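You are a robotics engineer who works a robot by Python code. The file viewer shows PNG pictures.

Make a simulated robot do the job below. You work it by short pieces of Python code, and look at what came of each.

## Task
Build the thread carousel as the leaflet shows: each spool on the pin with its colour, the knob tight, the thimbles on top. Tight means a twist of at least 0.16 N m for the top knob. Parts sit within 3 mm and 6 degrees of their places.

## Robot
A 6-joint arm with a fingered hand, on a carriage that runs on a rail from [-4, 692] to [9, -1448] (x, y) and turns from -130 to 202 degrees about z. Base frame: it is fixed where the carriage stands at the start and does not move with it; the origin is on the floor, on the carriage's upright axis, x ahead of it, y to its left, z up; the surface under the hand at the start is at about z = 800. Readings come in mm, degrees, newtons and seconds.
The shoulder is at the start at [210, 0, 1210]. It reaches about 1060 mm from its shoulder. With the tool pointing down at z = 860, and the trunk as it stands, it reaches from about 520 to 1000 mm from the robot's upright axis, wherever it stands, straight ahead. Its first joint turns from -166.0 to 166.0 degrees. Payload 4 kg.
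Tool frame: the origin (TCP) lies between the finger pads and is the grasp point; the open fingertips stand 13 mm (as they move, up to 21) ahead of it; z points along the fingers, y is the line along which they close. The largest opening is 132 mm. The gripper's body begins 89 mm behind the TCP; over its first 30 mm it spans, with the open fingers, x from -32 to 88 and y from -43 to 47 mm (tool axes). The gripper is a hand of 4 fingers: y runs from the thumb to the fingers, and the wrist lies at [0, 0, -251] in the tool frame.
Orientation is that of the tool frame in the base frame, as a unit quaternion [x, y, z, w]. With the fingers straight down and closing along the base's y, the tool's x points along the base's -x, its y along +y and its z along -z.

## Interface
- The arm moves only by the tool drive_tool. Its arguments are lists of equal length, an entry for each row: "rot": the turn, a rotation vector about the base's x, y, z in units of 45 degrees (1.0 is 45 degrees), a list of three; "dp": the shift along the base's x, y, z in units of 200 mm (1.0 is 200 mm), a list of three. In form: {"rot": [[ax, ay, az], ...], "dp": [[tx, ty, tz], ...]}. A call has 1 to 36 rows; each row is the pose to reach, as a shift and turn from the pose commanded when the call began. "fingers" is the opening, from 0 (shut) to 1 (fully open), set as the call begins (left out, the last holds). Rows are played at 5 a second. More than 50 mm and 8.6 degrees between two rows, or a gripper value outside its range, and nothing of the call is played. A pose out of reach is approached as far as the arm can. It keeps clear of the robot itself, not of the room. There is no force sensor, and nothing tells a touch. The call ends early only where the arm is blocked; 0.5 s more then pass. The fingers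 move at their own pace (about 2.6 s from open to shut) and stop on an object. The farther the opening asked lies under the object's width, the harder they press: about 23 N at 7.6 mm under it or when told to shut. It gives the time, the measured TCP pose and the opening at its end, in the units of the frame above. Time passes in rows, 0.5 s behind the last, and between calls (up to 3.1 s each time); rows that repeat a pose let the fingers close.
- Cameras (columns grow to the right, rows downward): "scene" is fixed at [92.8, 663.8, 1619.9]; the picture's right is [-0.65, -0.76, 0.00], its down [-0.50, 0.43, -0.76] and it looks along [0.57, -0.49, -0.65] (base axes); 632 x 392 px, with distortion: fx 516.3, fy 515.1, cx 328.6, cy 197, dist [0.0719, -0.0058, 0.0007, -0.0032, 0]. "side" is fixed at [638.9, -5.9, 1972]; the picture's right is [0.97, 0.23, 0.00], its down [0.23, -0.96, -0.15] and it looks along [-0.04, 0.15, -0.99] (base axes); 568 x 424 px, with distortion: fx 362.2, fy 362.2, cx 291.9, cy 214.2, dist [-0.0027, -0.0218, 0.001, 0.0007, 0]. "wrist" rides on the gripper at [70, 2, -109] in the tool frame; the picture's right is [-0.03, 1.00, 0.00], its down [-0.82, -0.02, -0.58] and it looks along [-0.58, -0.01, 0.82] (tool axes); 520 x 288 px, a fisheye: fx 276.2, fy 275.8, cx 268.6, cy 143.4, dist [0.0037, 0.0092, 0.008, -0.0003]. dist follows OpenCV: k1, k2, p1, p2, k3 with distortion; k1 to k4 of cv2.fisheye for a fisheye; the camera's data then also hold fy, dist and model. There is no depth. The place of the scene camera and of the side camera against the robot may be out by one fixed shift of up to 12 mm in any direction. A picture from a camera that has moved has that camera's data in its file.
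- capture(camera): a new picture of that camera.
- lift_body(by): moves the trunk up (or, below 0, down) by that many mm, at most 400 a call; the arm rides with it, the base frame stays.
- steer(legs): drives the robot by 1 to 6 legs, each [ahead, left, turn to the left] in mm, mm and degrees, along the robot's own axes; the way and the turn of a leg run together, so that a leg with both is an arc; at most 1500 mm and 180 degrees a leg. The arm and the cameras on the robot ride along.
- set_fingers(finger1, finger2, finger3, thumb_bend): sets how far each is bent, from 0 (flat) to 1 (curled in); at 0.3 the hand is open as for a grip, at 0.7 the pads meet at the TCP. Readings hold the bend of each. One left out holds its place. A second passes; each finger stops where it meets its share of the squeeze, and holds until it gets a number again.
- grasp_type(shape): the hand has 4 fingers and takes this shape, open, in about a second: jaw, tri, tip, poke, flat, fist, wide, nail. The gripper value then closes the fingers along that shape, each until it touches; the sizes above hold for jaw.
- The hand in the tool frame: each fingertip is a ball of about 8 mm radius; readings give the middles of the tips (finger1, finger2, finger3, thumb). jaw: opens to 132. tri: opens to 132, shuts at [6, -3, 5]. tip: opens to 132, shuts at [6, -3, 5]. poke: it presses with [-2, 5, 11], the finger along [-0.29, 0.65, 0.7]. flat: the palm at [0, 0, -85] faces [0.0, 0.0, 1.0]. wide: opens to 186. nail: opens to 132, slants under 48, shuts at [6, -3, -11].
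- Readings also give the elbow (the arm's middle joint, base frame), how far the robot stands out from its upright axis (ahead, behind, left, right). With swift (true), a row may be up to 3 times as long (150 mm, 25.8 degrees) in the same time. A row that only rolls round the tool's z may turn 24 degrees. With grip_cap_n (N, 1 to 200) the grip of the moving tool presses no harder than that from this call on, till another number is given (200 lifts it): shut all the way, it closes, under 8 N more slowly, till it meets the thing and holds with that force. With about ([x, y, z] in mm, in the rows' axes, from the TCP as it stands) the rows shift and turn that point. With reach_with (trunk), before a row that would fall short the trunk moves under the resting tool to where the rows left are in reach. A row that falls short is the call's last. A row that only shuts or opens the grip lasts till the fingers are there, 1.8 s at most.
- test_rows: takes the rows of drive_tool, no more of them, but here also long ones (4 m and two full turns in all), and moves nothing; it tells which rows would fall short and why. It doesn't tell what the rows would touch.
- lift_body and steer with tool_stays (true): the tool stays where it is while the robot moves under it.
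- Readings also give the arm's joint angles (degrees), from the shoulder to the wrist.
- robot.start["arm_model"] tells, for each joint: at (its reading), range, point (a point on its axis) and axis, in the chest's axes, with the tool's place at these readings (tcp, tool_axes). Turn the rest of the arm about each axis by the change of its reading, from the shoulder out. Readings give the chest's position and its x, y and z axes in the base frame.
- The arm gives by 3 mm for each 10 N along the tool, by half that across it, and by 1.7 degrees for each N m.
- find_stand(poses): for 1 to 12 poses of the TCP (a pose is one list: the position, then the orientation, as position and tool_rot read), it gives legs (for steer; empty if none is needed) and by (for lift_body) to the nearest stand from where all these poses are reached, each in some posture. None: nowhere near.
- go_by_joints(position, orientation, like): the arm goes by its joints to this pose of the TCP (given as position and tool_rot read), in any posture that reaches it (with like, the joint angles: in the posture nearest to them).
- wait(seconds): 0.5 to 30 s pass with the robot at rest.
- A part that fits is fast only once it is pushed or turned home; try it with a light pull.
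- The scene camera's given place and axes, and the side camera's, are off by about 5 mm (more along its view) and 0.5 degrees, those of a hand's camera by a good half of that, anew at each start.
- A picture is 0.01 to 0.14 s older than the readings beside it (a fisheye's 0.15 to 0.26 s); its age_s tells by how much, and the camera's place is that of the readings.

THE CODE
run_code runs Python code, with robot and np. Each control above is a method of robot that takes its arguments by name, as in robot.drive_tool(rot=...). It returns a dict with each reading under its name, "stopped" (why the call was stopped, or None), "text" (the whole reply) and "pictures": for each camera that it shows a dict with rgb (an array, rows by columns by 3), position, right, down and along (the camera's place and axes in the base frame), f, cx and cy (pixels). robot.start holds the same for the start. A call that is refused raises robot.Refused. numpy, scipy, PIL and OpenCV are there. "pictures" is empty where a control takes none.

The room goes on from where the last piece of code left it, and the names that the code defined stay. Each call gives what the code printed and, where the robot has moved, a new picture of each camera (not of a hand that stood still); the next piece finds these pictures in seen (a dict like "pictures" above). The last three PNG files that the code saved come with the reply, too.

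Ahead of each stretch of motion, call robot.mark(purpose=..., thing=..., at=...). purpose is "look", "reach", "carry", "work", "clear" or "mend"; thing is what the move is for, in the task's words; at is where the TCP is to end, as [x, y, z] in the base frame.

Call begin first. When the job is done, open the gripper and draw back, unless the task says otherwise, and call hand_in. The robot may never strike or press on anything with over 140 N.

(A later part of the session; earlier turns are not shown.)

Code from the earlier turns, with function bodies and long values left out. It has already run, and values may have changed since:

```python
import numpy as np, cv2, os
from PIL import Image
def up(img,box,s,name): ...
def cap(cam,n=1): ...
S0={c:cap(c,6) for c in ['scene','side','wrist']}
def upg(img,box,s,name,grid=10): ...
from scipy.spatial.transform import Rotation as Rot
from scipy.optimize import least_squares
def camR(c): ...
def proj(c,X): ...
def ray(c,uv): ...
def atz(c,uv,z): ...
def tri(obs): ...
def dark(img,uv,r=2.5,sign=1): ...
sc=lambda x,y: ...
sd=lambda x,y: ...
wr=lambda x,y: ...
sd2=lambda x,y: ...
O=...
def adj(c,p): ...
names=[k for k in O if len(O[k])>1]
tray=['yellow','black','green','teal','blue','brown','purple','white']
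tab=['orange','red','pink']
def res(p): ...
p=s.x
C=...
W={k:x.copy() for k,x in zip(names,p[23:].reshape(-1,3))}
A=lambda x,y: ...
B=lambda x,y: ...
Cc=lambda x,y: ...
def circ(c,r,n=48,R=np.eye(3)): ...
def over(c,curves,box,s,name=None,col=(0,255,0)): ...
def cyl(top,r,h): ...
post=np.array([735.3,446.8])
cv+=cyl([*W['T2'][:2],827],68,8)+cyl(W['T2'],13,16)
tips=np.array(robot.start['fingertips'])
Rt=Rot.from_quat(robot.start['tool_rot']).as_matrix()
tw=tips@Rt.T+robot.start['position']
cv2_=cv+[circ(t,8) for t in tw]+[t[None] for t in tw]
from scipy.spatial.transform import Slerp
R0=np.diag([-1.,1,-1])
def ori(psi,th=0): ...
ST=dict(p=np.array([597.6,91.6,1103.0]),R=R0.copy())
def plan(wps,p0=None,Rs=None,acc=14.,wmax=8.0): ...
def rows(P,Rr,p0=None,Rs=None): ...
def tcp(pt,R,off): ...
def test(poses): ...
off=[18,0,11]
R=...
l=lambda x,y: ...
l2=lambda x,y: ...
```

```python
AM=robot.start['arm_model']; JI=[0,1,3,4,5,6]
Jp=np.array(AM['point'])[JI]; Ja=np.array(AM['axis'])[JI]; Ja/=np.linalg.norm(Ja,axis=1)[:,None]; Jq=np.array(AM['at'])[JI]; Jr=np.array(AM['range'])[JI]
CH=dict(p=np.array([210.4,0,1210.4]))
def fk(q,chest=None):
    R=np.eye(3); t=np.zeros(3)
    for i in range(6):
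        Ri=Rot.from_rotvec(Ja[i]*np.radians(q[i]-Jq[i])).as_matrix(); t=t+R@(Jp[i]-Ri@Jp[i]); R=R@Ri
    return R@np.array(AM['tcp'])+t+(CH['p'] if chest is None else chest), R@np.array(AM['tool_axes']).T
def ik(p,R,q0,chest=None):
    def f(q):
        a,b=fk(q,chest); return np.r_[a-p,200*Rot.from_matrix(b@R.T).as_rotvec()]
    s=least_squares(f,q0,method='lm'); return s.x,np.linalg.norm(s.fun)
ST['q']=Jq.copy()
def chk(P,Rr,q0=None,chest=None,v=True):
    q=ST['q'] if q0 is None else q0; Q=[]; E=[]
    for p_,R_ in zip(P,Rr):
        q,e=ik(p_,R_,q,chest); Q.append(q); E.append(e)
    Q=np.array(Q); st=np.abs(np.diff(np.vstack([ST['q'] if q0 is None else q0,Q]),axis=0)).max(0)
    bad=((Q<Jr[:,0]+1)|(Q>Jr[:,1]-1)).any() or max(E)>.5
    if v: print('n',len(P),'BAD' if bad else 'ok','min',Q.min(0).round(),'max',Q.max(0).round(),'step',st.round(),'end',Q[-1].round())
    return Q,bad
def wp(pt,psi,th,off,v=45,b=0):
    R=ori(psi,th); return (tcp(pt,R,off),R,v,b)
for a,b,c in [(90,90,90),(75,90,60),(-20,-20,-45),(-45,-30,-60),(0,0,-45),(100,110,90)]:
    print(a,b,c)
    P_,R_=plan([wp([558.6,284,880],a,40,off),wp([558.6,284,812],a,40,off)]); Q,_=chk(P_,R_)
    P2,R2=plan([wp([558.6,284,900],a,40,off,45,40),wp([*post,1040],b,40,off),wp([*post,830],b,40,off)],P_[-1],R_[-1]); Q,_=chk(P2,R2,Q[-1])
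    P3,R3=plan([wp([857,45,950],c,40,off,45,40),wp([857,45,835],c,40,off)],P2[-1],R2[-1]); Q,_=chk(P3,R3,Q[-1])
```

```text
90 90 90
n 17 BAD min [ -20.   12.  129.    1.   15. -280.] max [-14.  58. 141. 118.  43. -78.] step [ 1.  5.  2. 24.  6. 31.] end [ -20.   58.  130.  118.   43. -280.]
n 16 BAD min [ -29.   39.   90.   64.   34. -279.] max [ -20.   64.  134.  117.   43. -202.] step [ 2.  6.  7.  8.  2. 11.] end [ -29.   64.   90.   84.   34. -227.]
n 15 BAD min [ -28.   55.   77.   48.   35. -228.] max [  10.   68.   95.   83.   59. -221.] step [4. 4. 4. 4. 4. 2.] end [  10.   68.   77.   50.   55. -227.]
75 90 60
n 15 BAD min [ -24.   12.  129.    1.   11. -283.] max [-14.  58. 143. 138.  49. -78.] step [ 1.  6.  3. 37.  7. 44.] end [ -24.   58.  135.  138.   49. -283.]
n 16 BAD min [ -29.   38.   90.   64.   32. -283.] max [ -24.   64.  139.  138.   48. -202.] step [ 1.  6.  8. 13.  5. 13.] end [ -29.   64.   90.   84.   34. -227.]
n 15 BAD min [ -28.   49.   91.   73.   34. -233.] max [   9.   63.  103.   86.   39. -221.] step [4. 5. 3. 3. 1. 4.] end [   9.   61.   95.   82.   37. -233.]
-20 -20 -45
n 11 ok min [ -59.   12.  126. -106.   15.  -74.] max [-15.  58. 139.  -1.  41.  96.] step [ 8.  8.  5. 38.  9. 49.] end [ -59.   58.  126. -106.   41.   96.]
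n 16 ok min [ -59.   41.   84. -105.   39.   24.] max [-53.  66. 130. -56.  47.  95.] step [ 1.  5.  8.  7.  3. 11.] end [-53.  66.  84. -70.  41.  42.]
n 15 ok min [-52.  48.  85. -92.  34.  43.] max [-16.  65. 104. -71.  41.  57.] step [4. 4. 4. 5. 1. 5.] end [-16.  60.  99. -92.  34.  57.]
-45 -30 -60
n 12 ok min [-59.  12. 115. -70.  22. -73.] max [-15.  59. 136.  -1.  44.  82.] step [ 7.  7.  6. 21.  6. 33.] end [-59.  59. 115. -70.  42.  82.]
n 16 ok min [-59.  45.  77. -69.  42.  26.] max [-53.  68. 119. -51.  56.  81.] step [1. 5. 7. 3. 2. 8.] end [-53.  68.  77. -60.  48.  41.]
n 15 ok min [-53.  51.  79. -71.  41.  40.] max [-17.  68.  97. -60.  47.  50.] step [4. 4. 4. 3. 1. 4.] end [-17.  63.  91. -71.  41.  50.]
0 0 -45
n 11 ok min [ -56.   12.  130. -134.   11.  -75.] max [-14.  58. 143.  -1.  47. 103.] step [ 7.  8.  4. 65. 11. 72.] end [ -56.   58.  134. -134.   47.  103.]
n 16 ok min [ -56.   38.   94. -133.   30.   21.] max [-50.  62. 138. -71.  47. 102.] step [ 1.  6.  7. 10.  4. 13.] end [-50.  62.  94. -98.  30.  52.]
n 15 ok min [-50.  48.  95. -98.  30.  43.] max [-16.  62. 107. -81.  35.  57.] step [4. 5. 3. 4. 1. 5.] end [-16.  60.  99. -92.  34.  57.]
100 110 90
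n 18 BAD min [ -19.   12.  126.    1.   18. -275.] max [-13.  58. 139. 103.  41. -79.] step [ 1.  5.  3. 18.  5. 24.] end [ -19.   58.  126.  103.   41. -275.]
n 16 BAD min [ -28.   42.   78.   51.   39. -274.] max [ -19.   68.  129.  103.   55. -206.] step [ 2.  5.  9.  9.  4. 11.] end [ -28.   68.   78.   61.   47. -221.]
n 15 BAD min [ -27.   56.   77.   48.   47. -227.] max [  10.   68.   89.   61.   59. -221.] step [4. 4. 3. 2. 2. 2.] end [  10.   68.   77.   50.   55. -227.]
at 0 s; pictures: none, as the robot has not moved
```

```python
LOG=[]; VIEWS=[]
def show(r):
    print('t',r['time_s'],'stop',r['stopped'],'pos',r['position'],'cmd',ST['p'].round(1),'rot',r['tool_rot'],'gap',r['finger_gap'],'q',r['joint angles'],'chest',r['chest position'])
    print('  tips',r['fingertips'],'bend',r['bend'])
def play(P,Rr,gap=None,capn=None,pre=0,post_=0,force=False):
    P=list(P);Rr=list(Rr)
    P=[ST['p']]*pre+P+[P[-1]]*post_; Rr=[ST['R']]*pre+Rr+[Rr[-1]]*post_
    Q,bad=chk(P,Rr)
    if bad and not force: raise RuntimeError('joint range')
    kw={}
    if gap is not None: kw['fingers']=float(np.clip(gap/132,0,1))
    if capn is not None: kw['grip_cap_n']=capn
    for i in range(0,len(P),36):
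        r=robot.drive_tool(**rows(P[i:i+36],Rr[i:i+36]),**kw); kw={}
        ST['p']=np.array(P[i:i+36][-1]); ST['R']=np.array(Rr[i:i+36][-1]); ST['q']=np.array(r['joint angles'])[JI]; ST['r']=r
        LOG.append((ST['p'].copy(),ST['R'].copy(),{k:v for k,v in r.items() if k!='pictures'}))
        show(r)
        if r['stopped']: print(r['text']); raise RuntimeError('stopped')
    return r
def go(wps,**k):
    P,Rr=plan(wps); return play(P,Rr,**k)
def snap(n=3,cams=('wrist','scene','side')):
    V={c:cap(c,n if c=='wrist' else 1) for c in cams}
    V['cmd']=(ST['p'].copy(),ST['R'].copy()); V['r']={k:v for k,v in ST['r'].items() if k!='pictures'}
    for c in ('scene','side'):
        if c in V: V[c]=dict(C[c],rgb=V[c]['rgb'])
    VIEWS.append(V); return V
R=ori(-45,40); g=tcp([558.6,284,812],R,off); pre=g-R[:,2]*50
robot.mark(purpose='reach',thing='washer',at=g.round().tolist())
r=go([(pre-R[:,2]*60+[0,0,20],R,45,60),(pre,R,30,0)],gap=46)
print(r['text'])
V=snap()
upg(V['wrist']['rgb'],(0,0,520,288),3,'a.png',20); upg(V['scene']['rgb'],(220,200,420,392),6,'b.png')
```

```text
n 12 ok min [-65.  12. 116. -62.  24. -73.] max [-15.  54. 136.  -1.  45.  77.] step [ 8.  7.  6. 17.  6. 30.] end [-63.  54. 116. -62.  44.  77.]
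t 3.0 stop None pos [540.0, 303.0, 871.1] cmd [540.6 302.  870.3] rot [0.358, 0.868, -0.132, 0.317] gap 44.9 q [-62.7, 54.1, 0.0, 116.1, -62.1, 44.0, 76.3] chest [210.9, -0.6, 1211.2]
  tips [[17.6, 31.2, 6.1], [-18.3, 30.3, 5.7], [-18.0, -31.4, 4.1], [18.1, -30.7, 5.5]] bend [0.56, 0.56, 0.56, 0.56]
time_s: 3.0
position: [540.0, 303.0, 871.1]
tool_rot: [0.358, 0.868, -0.132, 0.317]
finger_gap: 44.9
shape: jaw
bend: [0.56, 0.56, 0.56, 0.56]
fingertips: [[17.6, 31.2, 6.1], [-18.3, 30.3, 5.7], [-18.0, -31.4, 4.1], [18.1, -30.7, 5.5]]
joint angles: [-62.7, 54.1, 0.0, 116.1, -62.1, 44.0, 76.3]
elbow: [376.6, 325.1, 1426.1]
joints allow a turn about the tool's z of: [90.0, -250.0]
trunk travel left (down, up): [-525.0, 103.0]
robot x, y, heading: [1.0, 1.5, 0.0]
stands out: [591.0, 300.0, 923.0, 1679.0]
chest position: [210.9, -0.6, 1211.2]
chest axes: [[1.0, 0.0, 0.0], [0.0, 1.0, 0.0], [0.0, 0.0, 1.0]]
at 3 s; pictures: scene, wrist, side, a.png, b.png
```

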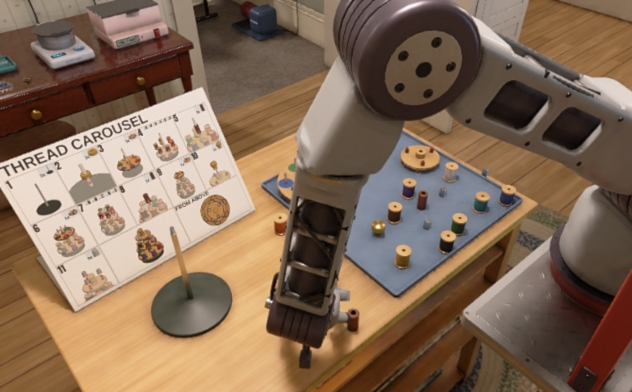

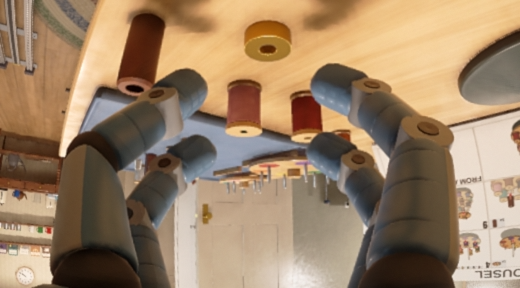

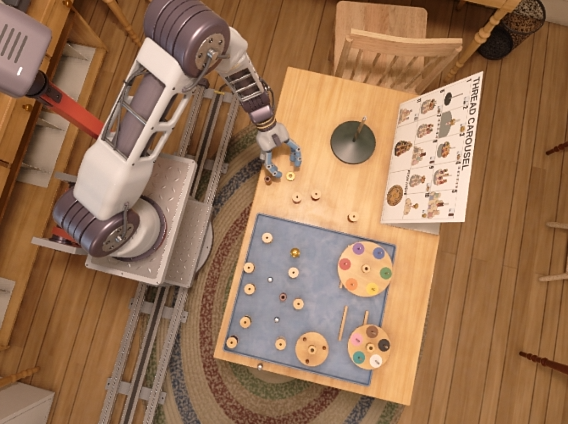

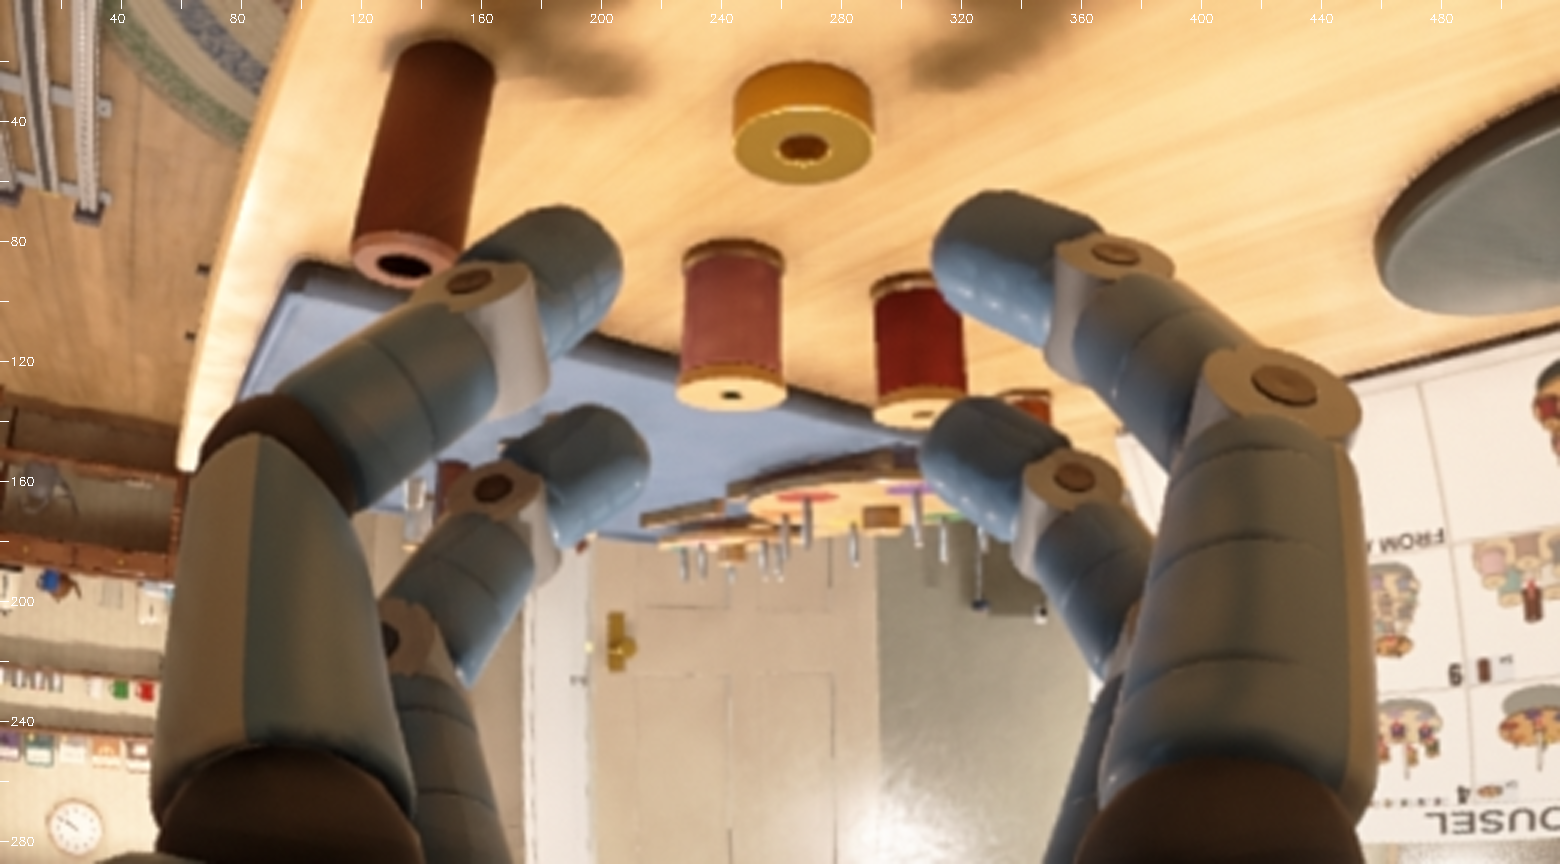

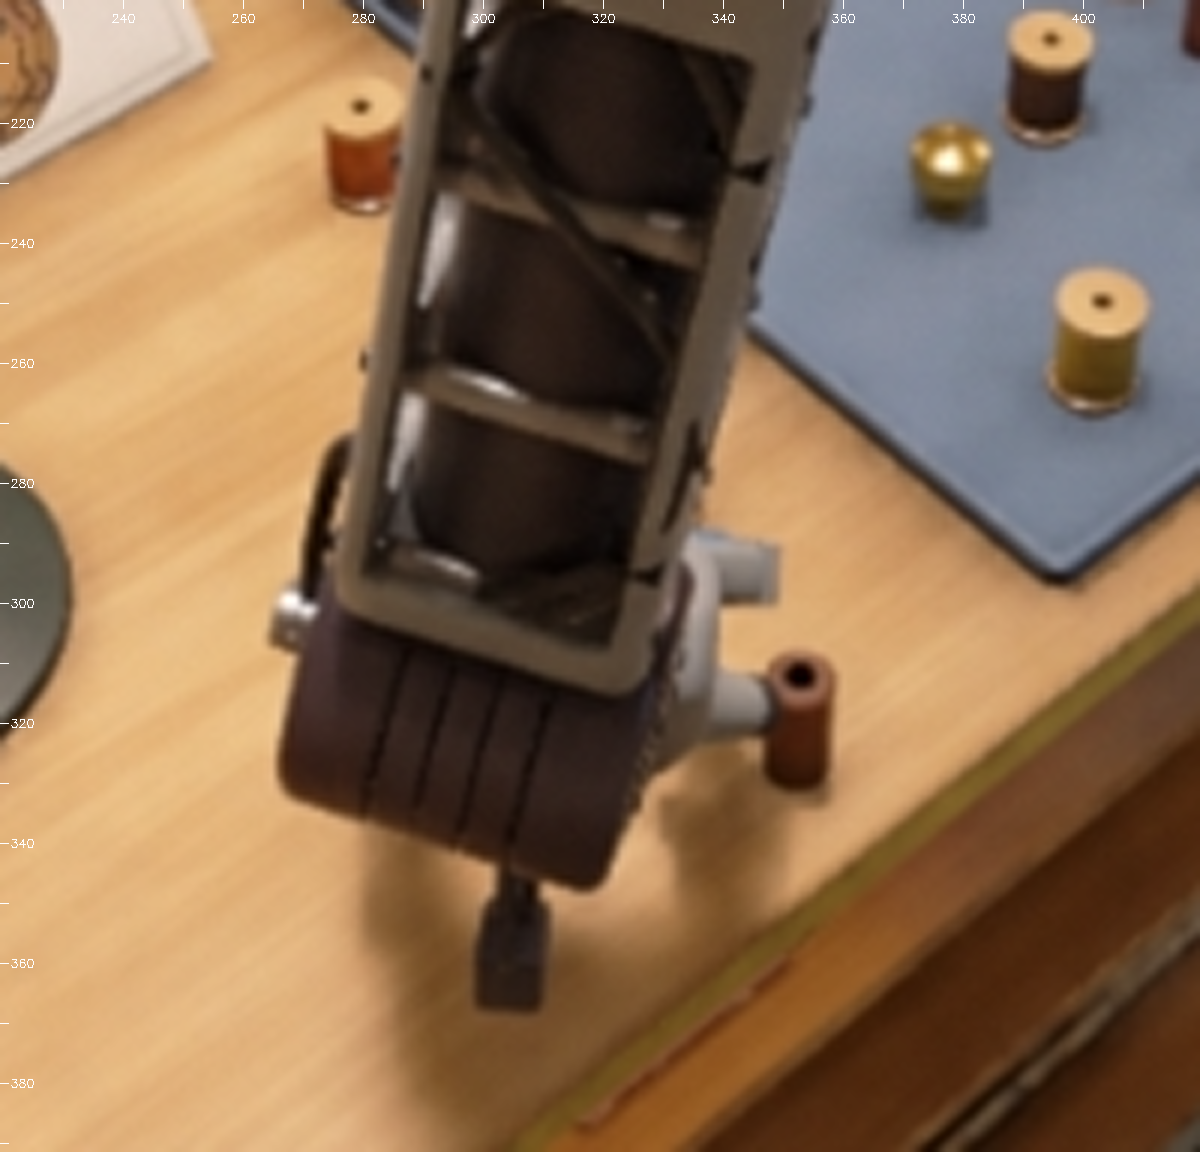

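```python
def toolpose(r): return np.array(r['position']),Rot.from_quat(r['tool_rot']).as_matrix()
for c,(p_,R_) in [(S0['wrist'],(np.array([597.6,91.6,1103]),R0)),(V['wrist'],V['cmd']),(V['wrist'],toolpose(V['r'])),(V['wrist'],fk(ST['q']))]:
    print(R_.T@(c['position']-p_)); print((camR(c)@R_).round(4).tolist())
print(fk(ST['q'])[0])
cv=[]
for k in tray+tab: cv+=cyl(W[k],16,40)
cv+=cyl(W['washer'],15,11)+cyl(W['spA'],10.5,44)+[circ(W['washer'],5.5),circ([*post,812],72),circ([*post,803],72)]+cyl(W['T1'],13,16)
over(V['wrist'],cv,(100,0,360,200),6,'a.png')
upg(V['side']['rgb'],(240,100,330,210),10,'b.png')
```

```text
[  68.8    0.6 -109. ]
[[-0.0238, 0.9997, 0.0005], [-0.8159, -0.0191, -0.5779], [-0.5778, -0.0142, 0.8161]]
[  69.84    1.91 -109.  ]
[[-0.0222, 0.9998, 0.0013], [-0.8157, -0.0174, -0.5783], [-0.5781, -0.0139, 0.8159]]
[  69.13    1.82 -107.85]
[[-0.0253, 0.9997, 0.0011], [-0.8174, -0.0201, -0.5757], [-0.5755, -0.0155, 0.8176]]
[  69.15    1.23 -108.3 ]
[[-0.0238, 0.9997, -0.0006], [-0.8173, -0.0198, -0.5758], [-0.5757, -0.0132, 0.8176]]
[540.42 302.99 870.75]
at 3 s; pictures: a.png, b.png
```

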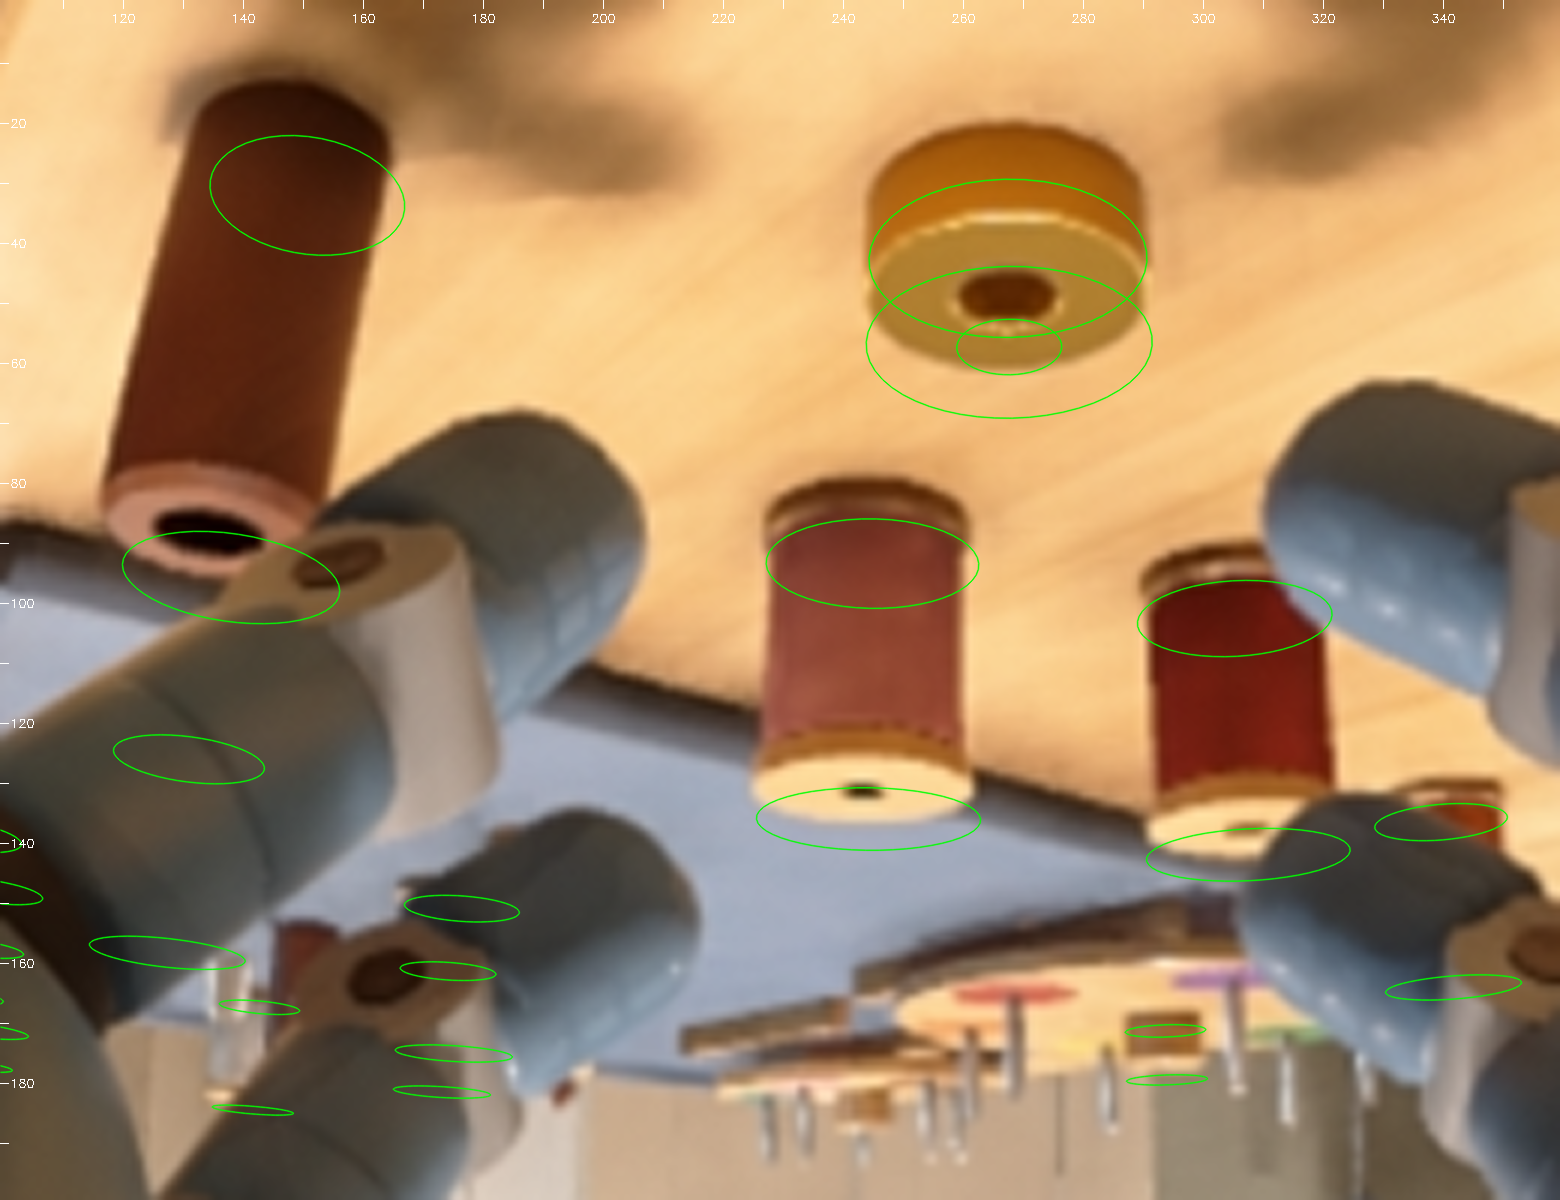

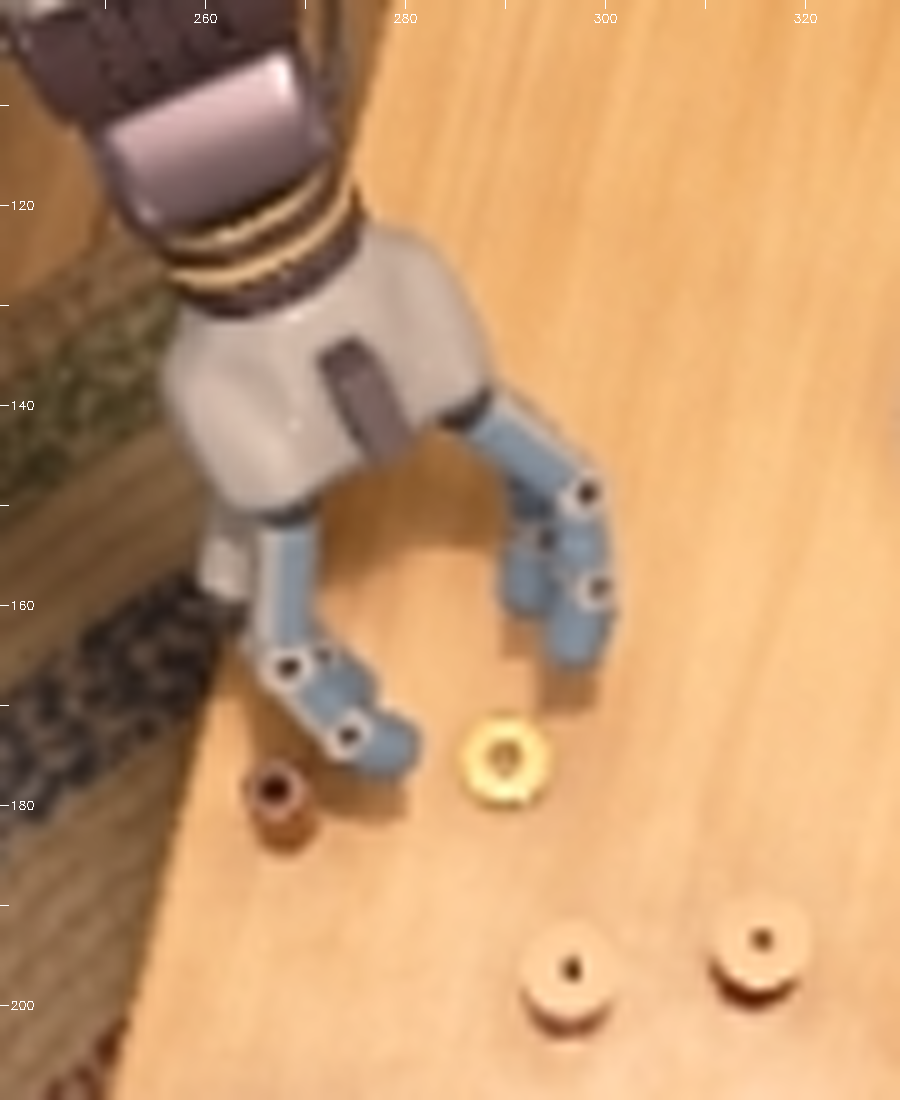

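```python
HEt=np.array([69.4,1.4,-108.5]); HER=camR(dict(right=[-0.0238,0.9997,0.0005],down=[-0.8162,-0.0191,-0.5774],along=[-0.5774,-0.0142,0.8164]))
RAW={'scene':S0['scene'],'side':S0['side']}
def wcam(p_,R_,he,rgb=None):
    c=dict(S0['wrist']); c['position']=p_+R_@(HEt+he[:3]); c['right'],c['down'],c['along']=(HER@Rot.from_rotvec(np.radians(he[3:6])).as_matrix().T)@R_.T
    if rgb is not None: c['rgb']=rgb
    return c
def prior_pose(V):
    Rw=camR(V['wrist']).T@HER; pw=V['wrist']['position']-Rw@HEt
    pr,Rr=toolpose(V['r']); pc,Rc=V['cmd']
    return (pw+pr+pc)/3, Rot.from_matrix(np.array([Rw,Rr,Rc])).mean().as_matrix()
V0={'wrist':S0['wrist'],'cmd':(np.array([597.6,91.6,1103.]),R0),'r':robot.start}
VW={0:V0,1:V}
OBS=[]
for k,o in O.items():
    for c in o: OBS.append((c if c!='wrist' else 0,k,np.array(o[c]),0.15))
a6=lambda x,y:(100+(x+.5)/6-.5,(y+.5)/6-.5)
OBS+=[(1,'washer',np.array(a6(1008,297)),.3),(1,'spA',np.array(a6(207,532)),.3),(1,'pink',np.array(a6(863,790)),.25),(1,'red',np.array(a6(1247,831)),.4),(1,'T1',np.array(a6(1164,1061)),.5)]
b10=lambda x,y:(240+(x+.5)/10-.5,100+(y+.5)/10-.5)
OBS+=[('side','spA',dark(V['side']['rgb'],b10(274,789),2.3),.15),('side','pink',dark(V['side']['rgb'],b10(572,968),2.3),.15)]
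# tool-fixed symmetric pairs: (view,name,sign,cam,uv)
TOB=[(1,'d',-1,'wrist',wr(492,488)),(1,'d',1,'wrist',wr(1073,478)),
     (1,'do',-1,'side',dark(V['side']['rgb'],b10(348,735),1.8)),(1,'do',1,'side',dark(V['side']['rgb'],b10(598,587),1.8)),
     (1,'mo',-1,'side',dark(V['side']['rgb'],b10(288,667),1.8)),(1,'mo',1,'side',dark(V['side']['rgb'],b10(587,492),1.8))]
SOL=dict(g=np.r_[p[:12],np.zeros(6),p[18:21]],X={k:W[k].copy() for k in W},dv={},z=np.array([844.,839]))
SOL['X']['spA']=np.array([493,248,843.])
SAME={}   # name -> group index for equal heights
for k in tray: SAME[k]=0
for k in tab: SAME[k]=1
def cams_from(g):
    return {'scene':adj(RAW['scene'],g[0:6]+np.r_[g[18:21],0,0,0]),'side':adj(RAW['side'],g[6:12]+np.r_[g[18:21],0,0,0])}
def vpose(i,d):
    p_,R_=VW[i].setdefault('prior',prior_pose(VW[i])); return p_+d[:3],Rot.from_rotvec(np.radians(d[3:])).as_matrix()@R_
def BA(verbose=True):
    global C,HE
    cnt={}
    for o in OBS: cnt[o[1]]=cnt.get(o[1],0)+1
    nm=[k for k in cnt if cnt[k]>1]; vs=sorted({o[0] for o in OBS if not isinstance(o[0],str)})
    for k in nm:
        if k not in SOL['X']:
            SOL['X'][k]=tri([((C[o[0]] if isinstance(o[0],str) else wcam(*vpose(o[0],np.zeros(6)),SOL['g'][12:18])),o[2]) for o in OBS if o[1]==k])[0]
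    by={}
    for o in OBS:
        if o[1] in nm: by.setdefault(o[0],[]).append(o)
    by={c:(np.array([nm.index(o[1]) for o in l]),np.array([o[2] for o in l]),np.array([o[3] for o in l])[:,None]) for c,l in by.items()}
    x0=np.r_[SOL['g'],SOL['z'],SOL.get('t',[10,41,-14,57,-38]),np.concatenate([SOL['dv'].get(i,np.zeros(6)) for i in vs]),np.concatenate([SOL['X'][k] for k in nm])]
    def f(x):
        g=x[:21]; z=x[21:23]; t=x[23:28]; dv=x[28:28+6*len(vs)].reshape(-1,6); X=x[28+6*len(vs):].reshape(-1,3)
        cs=cams_from(g); ps={}
        for i,d in zip(vs,dv): ps[i]=vpose(i,d); cs[i]=wcam(*ps[i],g[12:18])
        r=[((proj(cs[c],X[ii])-uv)/sg).ravel() for c,(ii,uv,sg) in by.items()]
        for i,n_,sg,c,uv in TOB:
            pt={'d':[-18+t[0],sg*t[1],t[2]],'do':[-18-t[0],sg*t[1],t[2]],'mo':[-18-t[0],sg*t[3],t[4]]}[n_]
            r.append((proj(cs[i if c=='wrist' else c],ps[i][0]+ps[i][1]@pt)[0]-uv)/(.4 if c=='wrist' else .2))
        r.append([(t[0]-10)/2])
        r.append([(X[j,2]-z[SAME[k]])/.2 for j,k in enumerate(nm) if k in SAME])
        r+=[g[0:3]/4,g[3:6]/.4,g[6:9]/4,g[9:12]/.4,g[12:15]/2,g[15:18]/.25,g[18:21]/6,(dv/[.5,.5,.5,.1,.1,.1]).ravel()]
        return np.concatenate(r)
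    s=least_squares(f,x0,loss='soft_l1',f_scale=2); x=s.x
    SOL['g']=x[:21];SOL['z']=x[21:23];SOL['t']=x[23:28]
    for i,d in zip(vs,x[28:28+6*len(vs)].reshape(-1,6)): SOL['dv'][i]=d
    for k,X in zip(nm,x[28+6*len(vs):].reshape(-1,3)): SOL['X'][k]=X
    C=cams_from(SOL['g']); HE=SOL['g'][12:18]
    cov=np.linalg.pinv(s.jac.T@s.jac); sdv=np.sqrt(np.diag(cov))
    print('cost',s.cost,'n',len(s.fun),'HE',HE,'sd',sdv[12:18],'z',SOL['z'],sdv[21:23],'t',SOL['t'])
    if verbose:
        print('g',SOL['g'])
        for i in vs: print(' view',i,SOL['dv'][i],'vs cmd',vpose(i,SOL['dv'][i])[0]-VW[i]['cmd'][0])
    for o in OBS:
        if o[1] in nm:
            e=proj(cam(o[0]),SOL['X'][o[1]])[0]-o[2]
            if np.abs(e).max()>2.5*o[3]: print('  big',o[0],o[1],e)
def cam(i,rgb=None):
    if isinstance(i,str): return C[i] if rgb is None else dict(C[i],rgb=rgb)
    return wcam(*vpose(i,SOL['dv'].get(i,np.zeros(6))),HE,VW[i]['wrist']['rgb'])
BA()
for k,x in SOL['X'].items(): print(k,x)
X=SOL['X']
cv=[]
for k in tab: cv+=cyl(X[k],16,40)
cv+=cyl(X['washer'],15,11)+cyl(X['spA'],10.5,44)+[circ(X['washer'],5.5)]+cyl(X['T1'],13,16)
pt,Rt=vpose(1,SOL['dv'][1])
for t in np.array([[18,30.9,5],[-18,30.9,5],[18,-30.9,5],[-18,-30.9,5]]): cv+=[circ(pt+Rt@t,8,R=camR(cam(1)).T),(pt+Rt@t)[None]]
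over(cam(1),cv,(100,0,380,200),5,'a.png')
cT=wcam(np.zeros(3),np.eye(3),HE)
def atx(uv,x):
    v=ray(cT,uv)[0]; return cT['position']+v*(x-cT['position'][0])/v[0]
for n_,uv in [('thd',wr(470,281)),('f1d',wr(1116,252)),('f1m',wr(1285,385)),('thm',wr(262,425))]: print(n_,atx(uv,28))
print('f3m',atx(wr(385,638),-8))
```

```text
cost 64.2947527331865 n 151 HE [-1.67  4.76  0.09 -0.16 -0.11 -0.1 ] sd [1.01 0.46 1.56 0.13 0.13 0.14] z [846.89 841.69] [1.28 1.22] t [  2.66  48.28  -6.14  52.86 -41.47]
g [-1.14  0.65  3.47  0.09  0.16 -0.1  -0.68 -0.87 -1.43  0.02 -0.25  0.12 -1.67  4.76  0.09 -0.16 -0.11 -0.1  -4.32 -0.49  4.25]
 view 0 [ 0.02 -0.17 -0.26  0.    0.05 -0.03] vs cmd [ 0.37 -0.3  -0.08]
 view 1 [ 0.01  0.17  0.23 -0.06 -0.01  0.03] vs cmd [-0.22  0.79  0.56]
orange [788.91 200.84 841.72]
red [656.4  243.02 841.73]
pink [599.37 219.16 841.62]
washer [560.5  289.35 811.78]
yellow [539.96  69.61 846.88]
black [507.22 -32.99 846.85]
green [525.53 -95.01 846.9 ]
teal [ 538.12 -193.53  846.93]
blue [ 513.55 -259.82  846.9 ]
brown [644.35 -14.69 846.88]
purple [ 681.23 -103.11  846.91]
white [ 657.   -230.02  846.88]
spB [630.88 -94.32 850.9 ]
T1 [860.99  49.86 841.41]
T3 [ 753.47 -224.93  841.45]
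spA [493.75 253.19 845.74]
T2 [ 919.28 -181.88  843.2 ]
thd [ 28.   -36.59 -18.61]
f1d [ 28.    45.04 -14.14]
f1m [ 28.    53.05 -46.09]
thm [ 28.   -49.6  -49.54]
f3m [ -8.   -49.72 -46.01]
at 3 s; pictures: a.png
```

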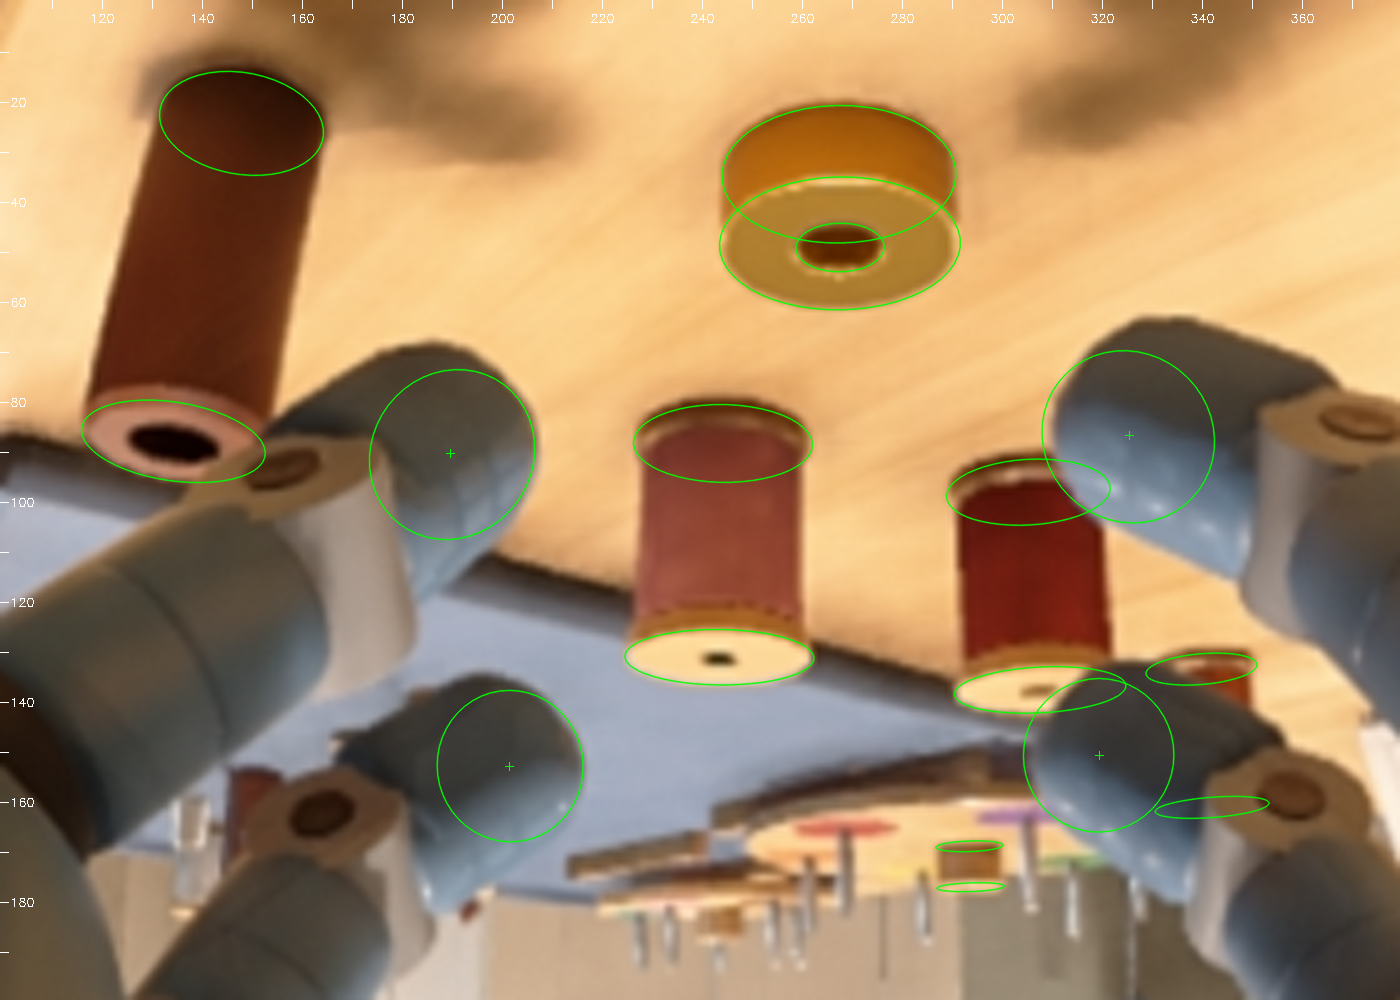

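```python
pt,Rt=vpose(1,SOL['dv'][1])
for i,n_,sg,c,uv in TOB:
    cc=cam(1) if c=='wrist' else C[c]; o=Rt.T@(cc['position']-pt); v=Rt.T@ray(cc,uv)[0]; x=-8 if n_=='d' else -28
    print(n_,sg,o+v*(x-o[0])/v[0])
TOB_old=TOB; TOB=[]
BA()
for k,x in SOL['X'].items(): print(k,x)
cT=wcam(np.zeros(3),np.eye(3),HE)
a5=lambda x,y:(100+(x+.5)/5-.5,(y+.5)/5-.5)
def atzt(uv,z): return atz(cT,uv,z)
for n_,uv in [('th',a5(537,445)),('f1',a5(1052,420)),('f3',a5(583,762)),('f2',a5(1033,748))]: print(n_,atzt(uv,5))
```

```text
d -1 [ -8.   -43.44 -15.17]
d 1 [ -8.    44.47 -15.17]
do -1 [-28.   -58.84 -11.02]
do 1 [-28.    45.25 -13.33]
mo -1 [-28.   -51.64 -45.74]
mo 1 [-28.    53.32 -45.78]
code11:64: RuntimeWarning: invalid value encountered in sqrt
  cov=np.linalg.pinv(s.jac.T@s.jac); sdv=np.sqrt(np.diag(cov))
cost 9.227139180849164 n 139 HE [-0.38  1.66  1.7  -0.18 -0.03 -0.09] sd [1.47 1.72 1.84 0.14 0.14 0.17] z [844.34 839.1 ] [1.87 1.85] t [ 10.    54.09 -24.5   83.21 -49.24]
g [-2.58  0.8   3.06  0.08  0.21 -0.11  0.42 -1.67 -1.09 -0.02 -0.14  0.13 -0.38  1.66  1.7  -0.18 -0.03 -0.09 -4.96 -1.91  4.24]
 view 0 [-0.11 -0.03 -0.15  0.01  0.05 -0.02] vs cmd [ 0.25 -0.17  0.03]
 view 1 [ 0.14  0.05  0.12 -0.05 -0.03  0.03] vs cmd [-0.09  0.66  0.46]
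orange [787.45 198.34 839.11]
red [654.71 240.63 839.14]
pink [597.55 216.73 839.04]
washer [558.51 287.12 809.35]
yellow [538.02  66.84 844.34]
black [505.19 -36.03 844.3 ]
green [523.54 -98.21 844.36]
teal [ 536.17 -197.    844.38]
blue [ 511.53 -263.48  844.35]
brown [642.62 -17.69 844.32]
purple [ 679.56 -106.27  844.35]
white [ 655.28 -233.47  844.31]
spB [629.14 -97.51 848.33]
T1 [859.75  47.01 838.56]
T3 [ 752.01 -228.45  838.71]
spA [491.72 250.89 843.32]
T2 [ 919.28 -181.88  843.2 ]
th [ 20.54 -25.2    5.  ]
f1 [21.65 20.48  5.  ]
f3 [-14.88 -25.4    5.  ]
f2 [-14.17  20.58   5.  ]
at 3 s; pictures: none, as the robot has not moved
```

```python
TOB=list(TOB_old); TOB[2]=(1,'do',-1,'side',np.array(b10(348,735)))
SOL['t']=np.array([10,44,-15,52.5,-45.7])
BA()
for k,x in SOL['X'].items(): print(k,x)
cT=wcam(np.zeros(3),np.eye(3),HE)
for n_,uv in [('th',a5(537,445)),('f1',a5(1052,420)),('f3',a5(583,762)),('f2',a5(1033,748))]: print(n_,atzt(uv,5))
for n_,uv in [('thd',wr(470,281)),('f1d',wr(1116,252)),('f1m',wr(1285,385))]: print(n_,atx(uv,28))
for n_,uv in [('start f1d',wr(1294,275)),('start f1m',wr(1350,405)),('start thd',wr(266,304))]: print(n_,atx(uv,28))
```

```text
cost 11.26128354922816 n 151 HE [-1.07  4.26  0.39 -0.17 -0.1  -0.11] sd [0.7  0.38 1.55 0.12 0.13 0.13] z [846.21 841.05] [1.18 1.1 ] t [  9.25  44.77 -13.18  52.53 -45.7 ]
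g [-1.53  0.94  3.35  0.09  0.17 -0.09 -0.47 -1.24 -1.23  0.03 -0.24  0.15 -1.07  4.26  0.39 -0.17 -0.1  -0.11 -4.76 -0.66  4.5 ]
 view 0 [ 0.06 -0.08 -0.23  0.01  0.04 -0.03] vs cmd [ 0.41 -0.22 -0.05]
 view 1 [-0.02  0.09  0.2  -0.06 -0.02  0.02] vs cmd [-0.25  0.7   0.54]
orange [788.46 200.72 841.08]
red [655.83 242.9  841.09]
pink [598.77 219.02 840.97]
washer [559.81 289.28 811.24]
yellow [539.38  69.29 846.21]
black [506.62 -33.42 846.17]
green [524.97 -95.49 846.23]
teal [ 537.59 -194.1   846.25]
blue [ 513.02 -260.46  846.22]
brown [643.85 -15.07 846.2 ]
purple [ 680.79 -103.54  846.23]
white [ 656.57 -230.56  846.2 ]
spB [630.4  -94.76 850.23]
T1 [860.65  49.63 840.72]
T3 [ 753.14 -225.45  840.72]
spA [493.15 253.05 845.11]
T2 [ 919.28 -181.88  843.2 ]
th [ 19.09 -22.96   5.  ]
f1 [20.23 23.28  5.  ]
f3 [-16.8  -23.17   5.  ]
f2 [-16.06  23.4    5.  ]
thd [ 28.   -37.72 -16.93]
f1d [ 28.    45.19 -12.34]
f1m [ 28.    53.32 -44.81]
start f1d [ 28.    70.12 -17.34]
start f1m [ 28.    59.53 -48.55]
start thd [ 28.   -69.68 -18.43]
at 3 s; pictures: none, as the robot has not moved
```

```python
X=SOL['X']; off=np.array([18,0,5.])
R=ori(-65,40); g=tcp([559.8,289.3,809.3],R,off)-np.array([-.2,.5,.4])
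robot.mark(purpose='reach',thing='washer',at=g.round().tolist())
r=go([(g-R[:,2]*18,R,25,15),(g,R,8,0)],gap=41)
V=snap(); VW[2]=V
def intool(V,i=None):
    return prior_pose(V)
pt,Rt=prior_pose(V); print(Rt.T@(X['washer']-pt))
cv=cyl(X['washer'],15,11)+[circ(X['washer'],5.5)]+cyl(X['pink'],16,40)+cyl(X['red'],16,40)+cyl(X['spA'],10.5,44)
over(cam(2),cv,(60,0,420,220),4,'a.png'); upg(V['side']['rgb'],(240,110,330,210),10,'b.png')
```

```text
n 8 ok min [-62.  55. 106. -61.  44.  74.] max [-56.  62. 115. -47.  48.  76.] step [1. 1. 2. 3. 1. 1.] end [-56.  62. 106. -48.  47.  76.]
t 4.8 stop None pos [563.3, 279.9, 826.1] cmd [564.5 279.2 824.3] rot [0.505, 0.792, -0.185, 0.29] gap 41.0 q [-56.1, 61.7, 0.0, 105.6, -48.0, 47.8, 75.3] chest [210.8, -0.6, 1211.3]
  tips [[17.7, 27.8, 4.7], [-18.1, 27.9, 4.1], [-17.3, -28.0, 5.2], [17.1, -29.2, 5.4]] bend [0.58, 0.58, 0.58, 0.57]
[17.16  0.12  4.02]
at 5 s; pictures: scene, wrist, side, a.png, b.png
```

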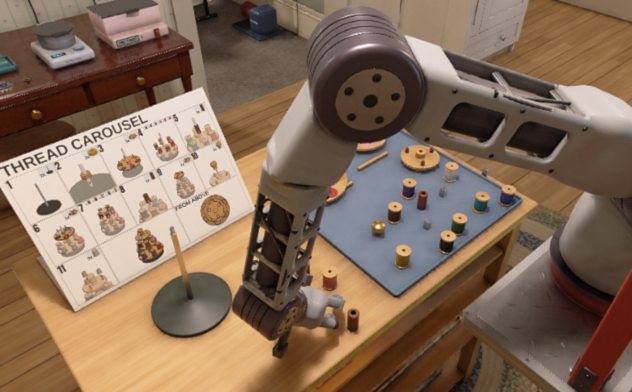

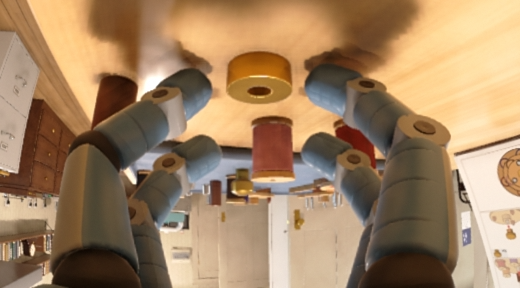

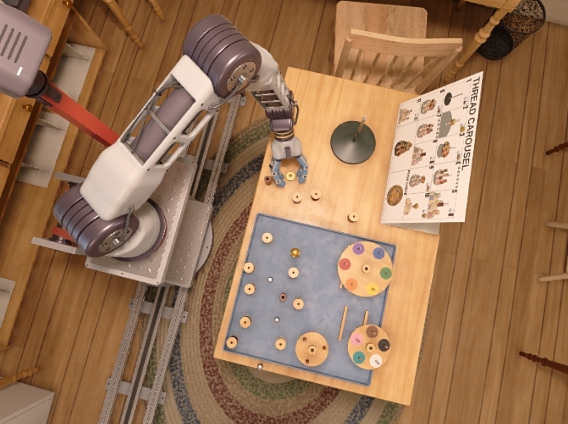

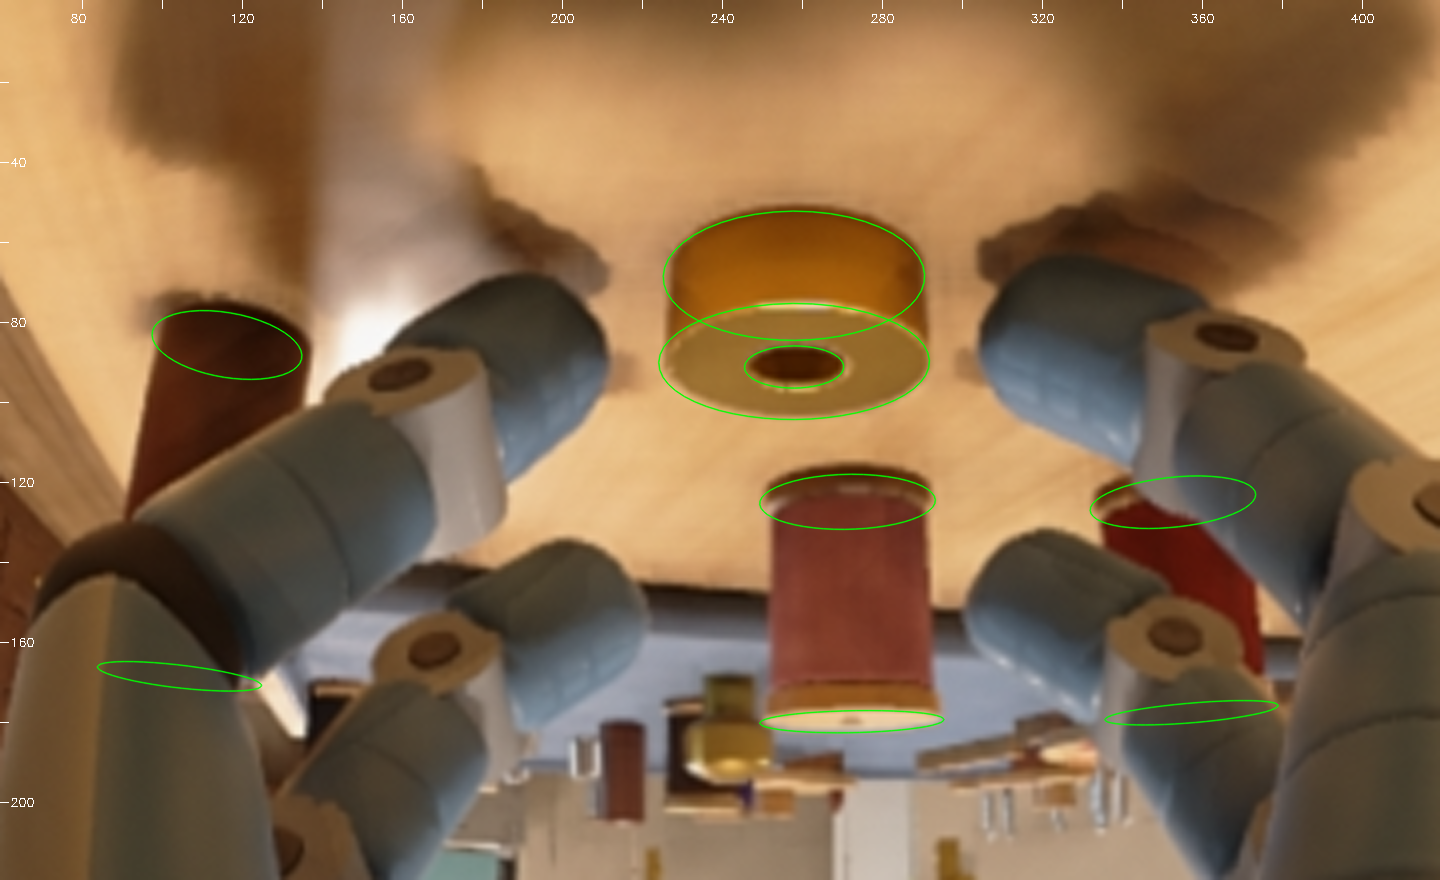

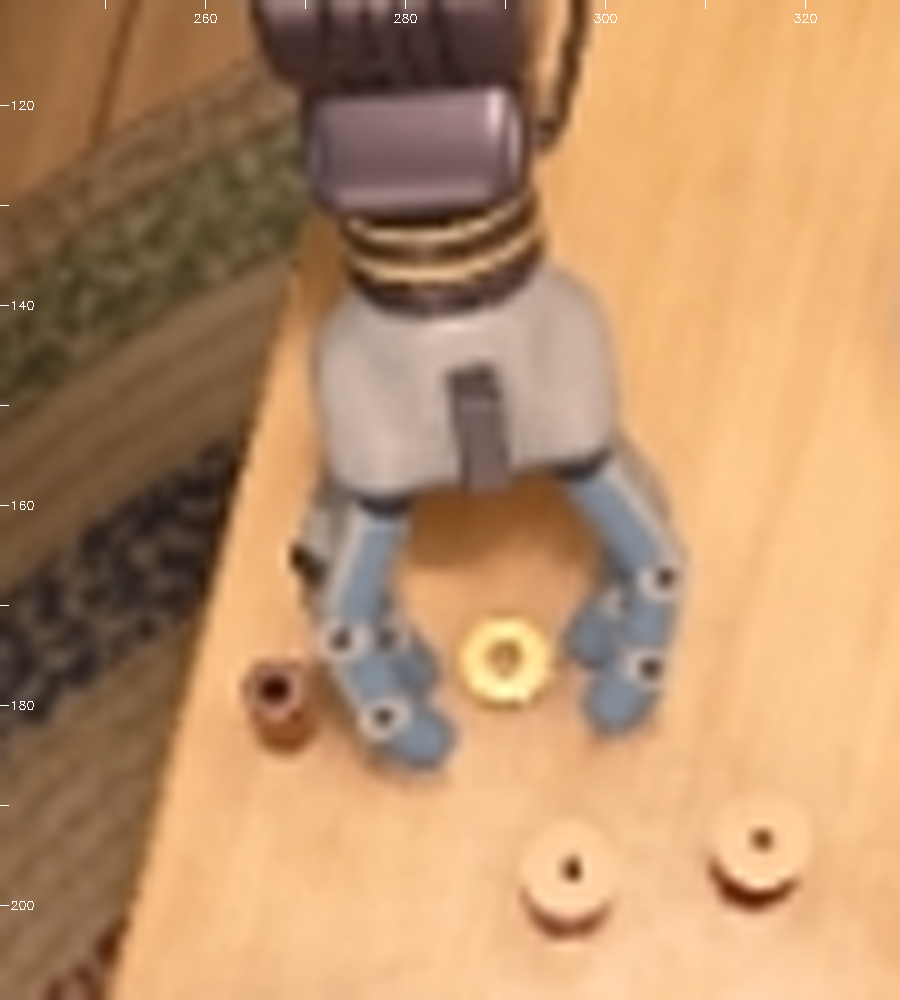

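```python
r=play([ST['p']]*2,[ST['R']]*2,gap=24.5)
V=snap(); VW[3]=V
over(cam(3),cv,(60,0,420,220),4,'a.png'); upg(V['side']['rgb'],(260,150,320,200),14,'b.png')
```

```text
n 2 ok min [-56.  62. 106. -48.  47.  76.] max [-56.  62. 106. -48.  47.  76.] step [0. 0. 0. 0. 0. 0.] end [-56.  62. 106. -48.  47.  76.]
t 5.8 stop None pos [566.3, 280.1, 825.7] cmd [564.5 279.2 824.3] rot [0.506, 0.791, -0.185, 0.29] gap 26.0 q [-56.1, 61.7, 0.0, 105.6, -48.2, 47.7, 75.4] chest [210.9, -0.6, 1211.2]
  tips [[18.0, 23.7, 5.7], [-18.0, 18.7, 4.5], [-17.2, -18.2, 4.8], [17.9, -20.4, 5.4]] bend [0.61, 0.64, 0.64, 0.62]
at 6 s; pictures: scene, wrist, side, a.png, b.png
```

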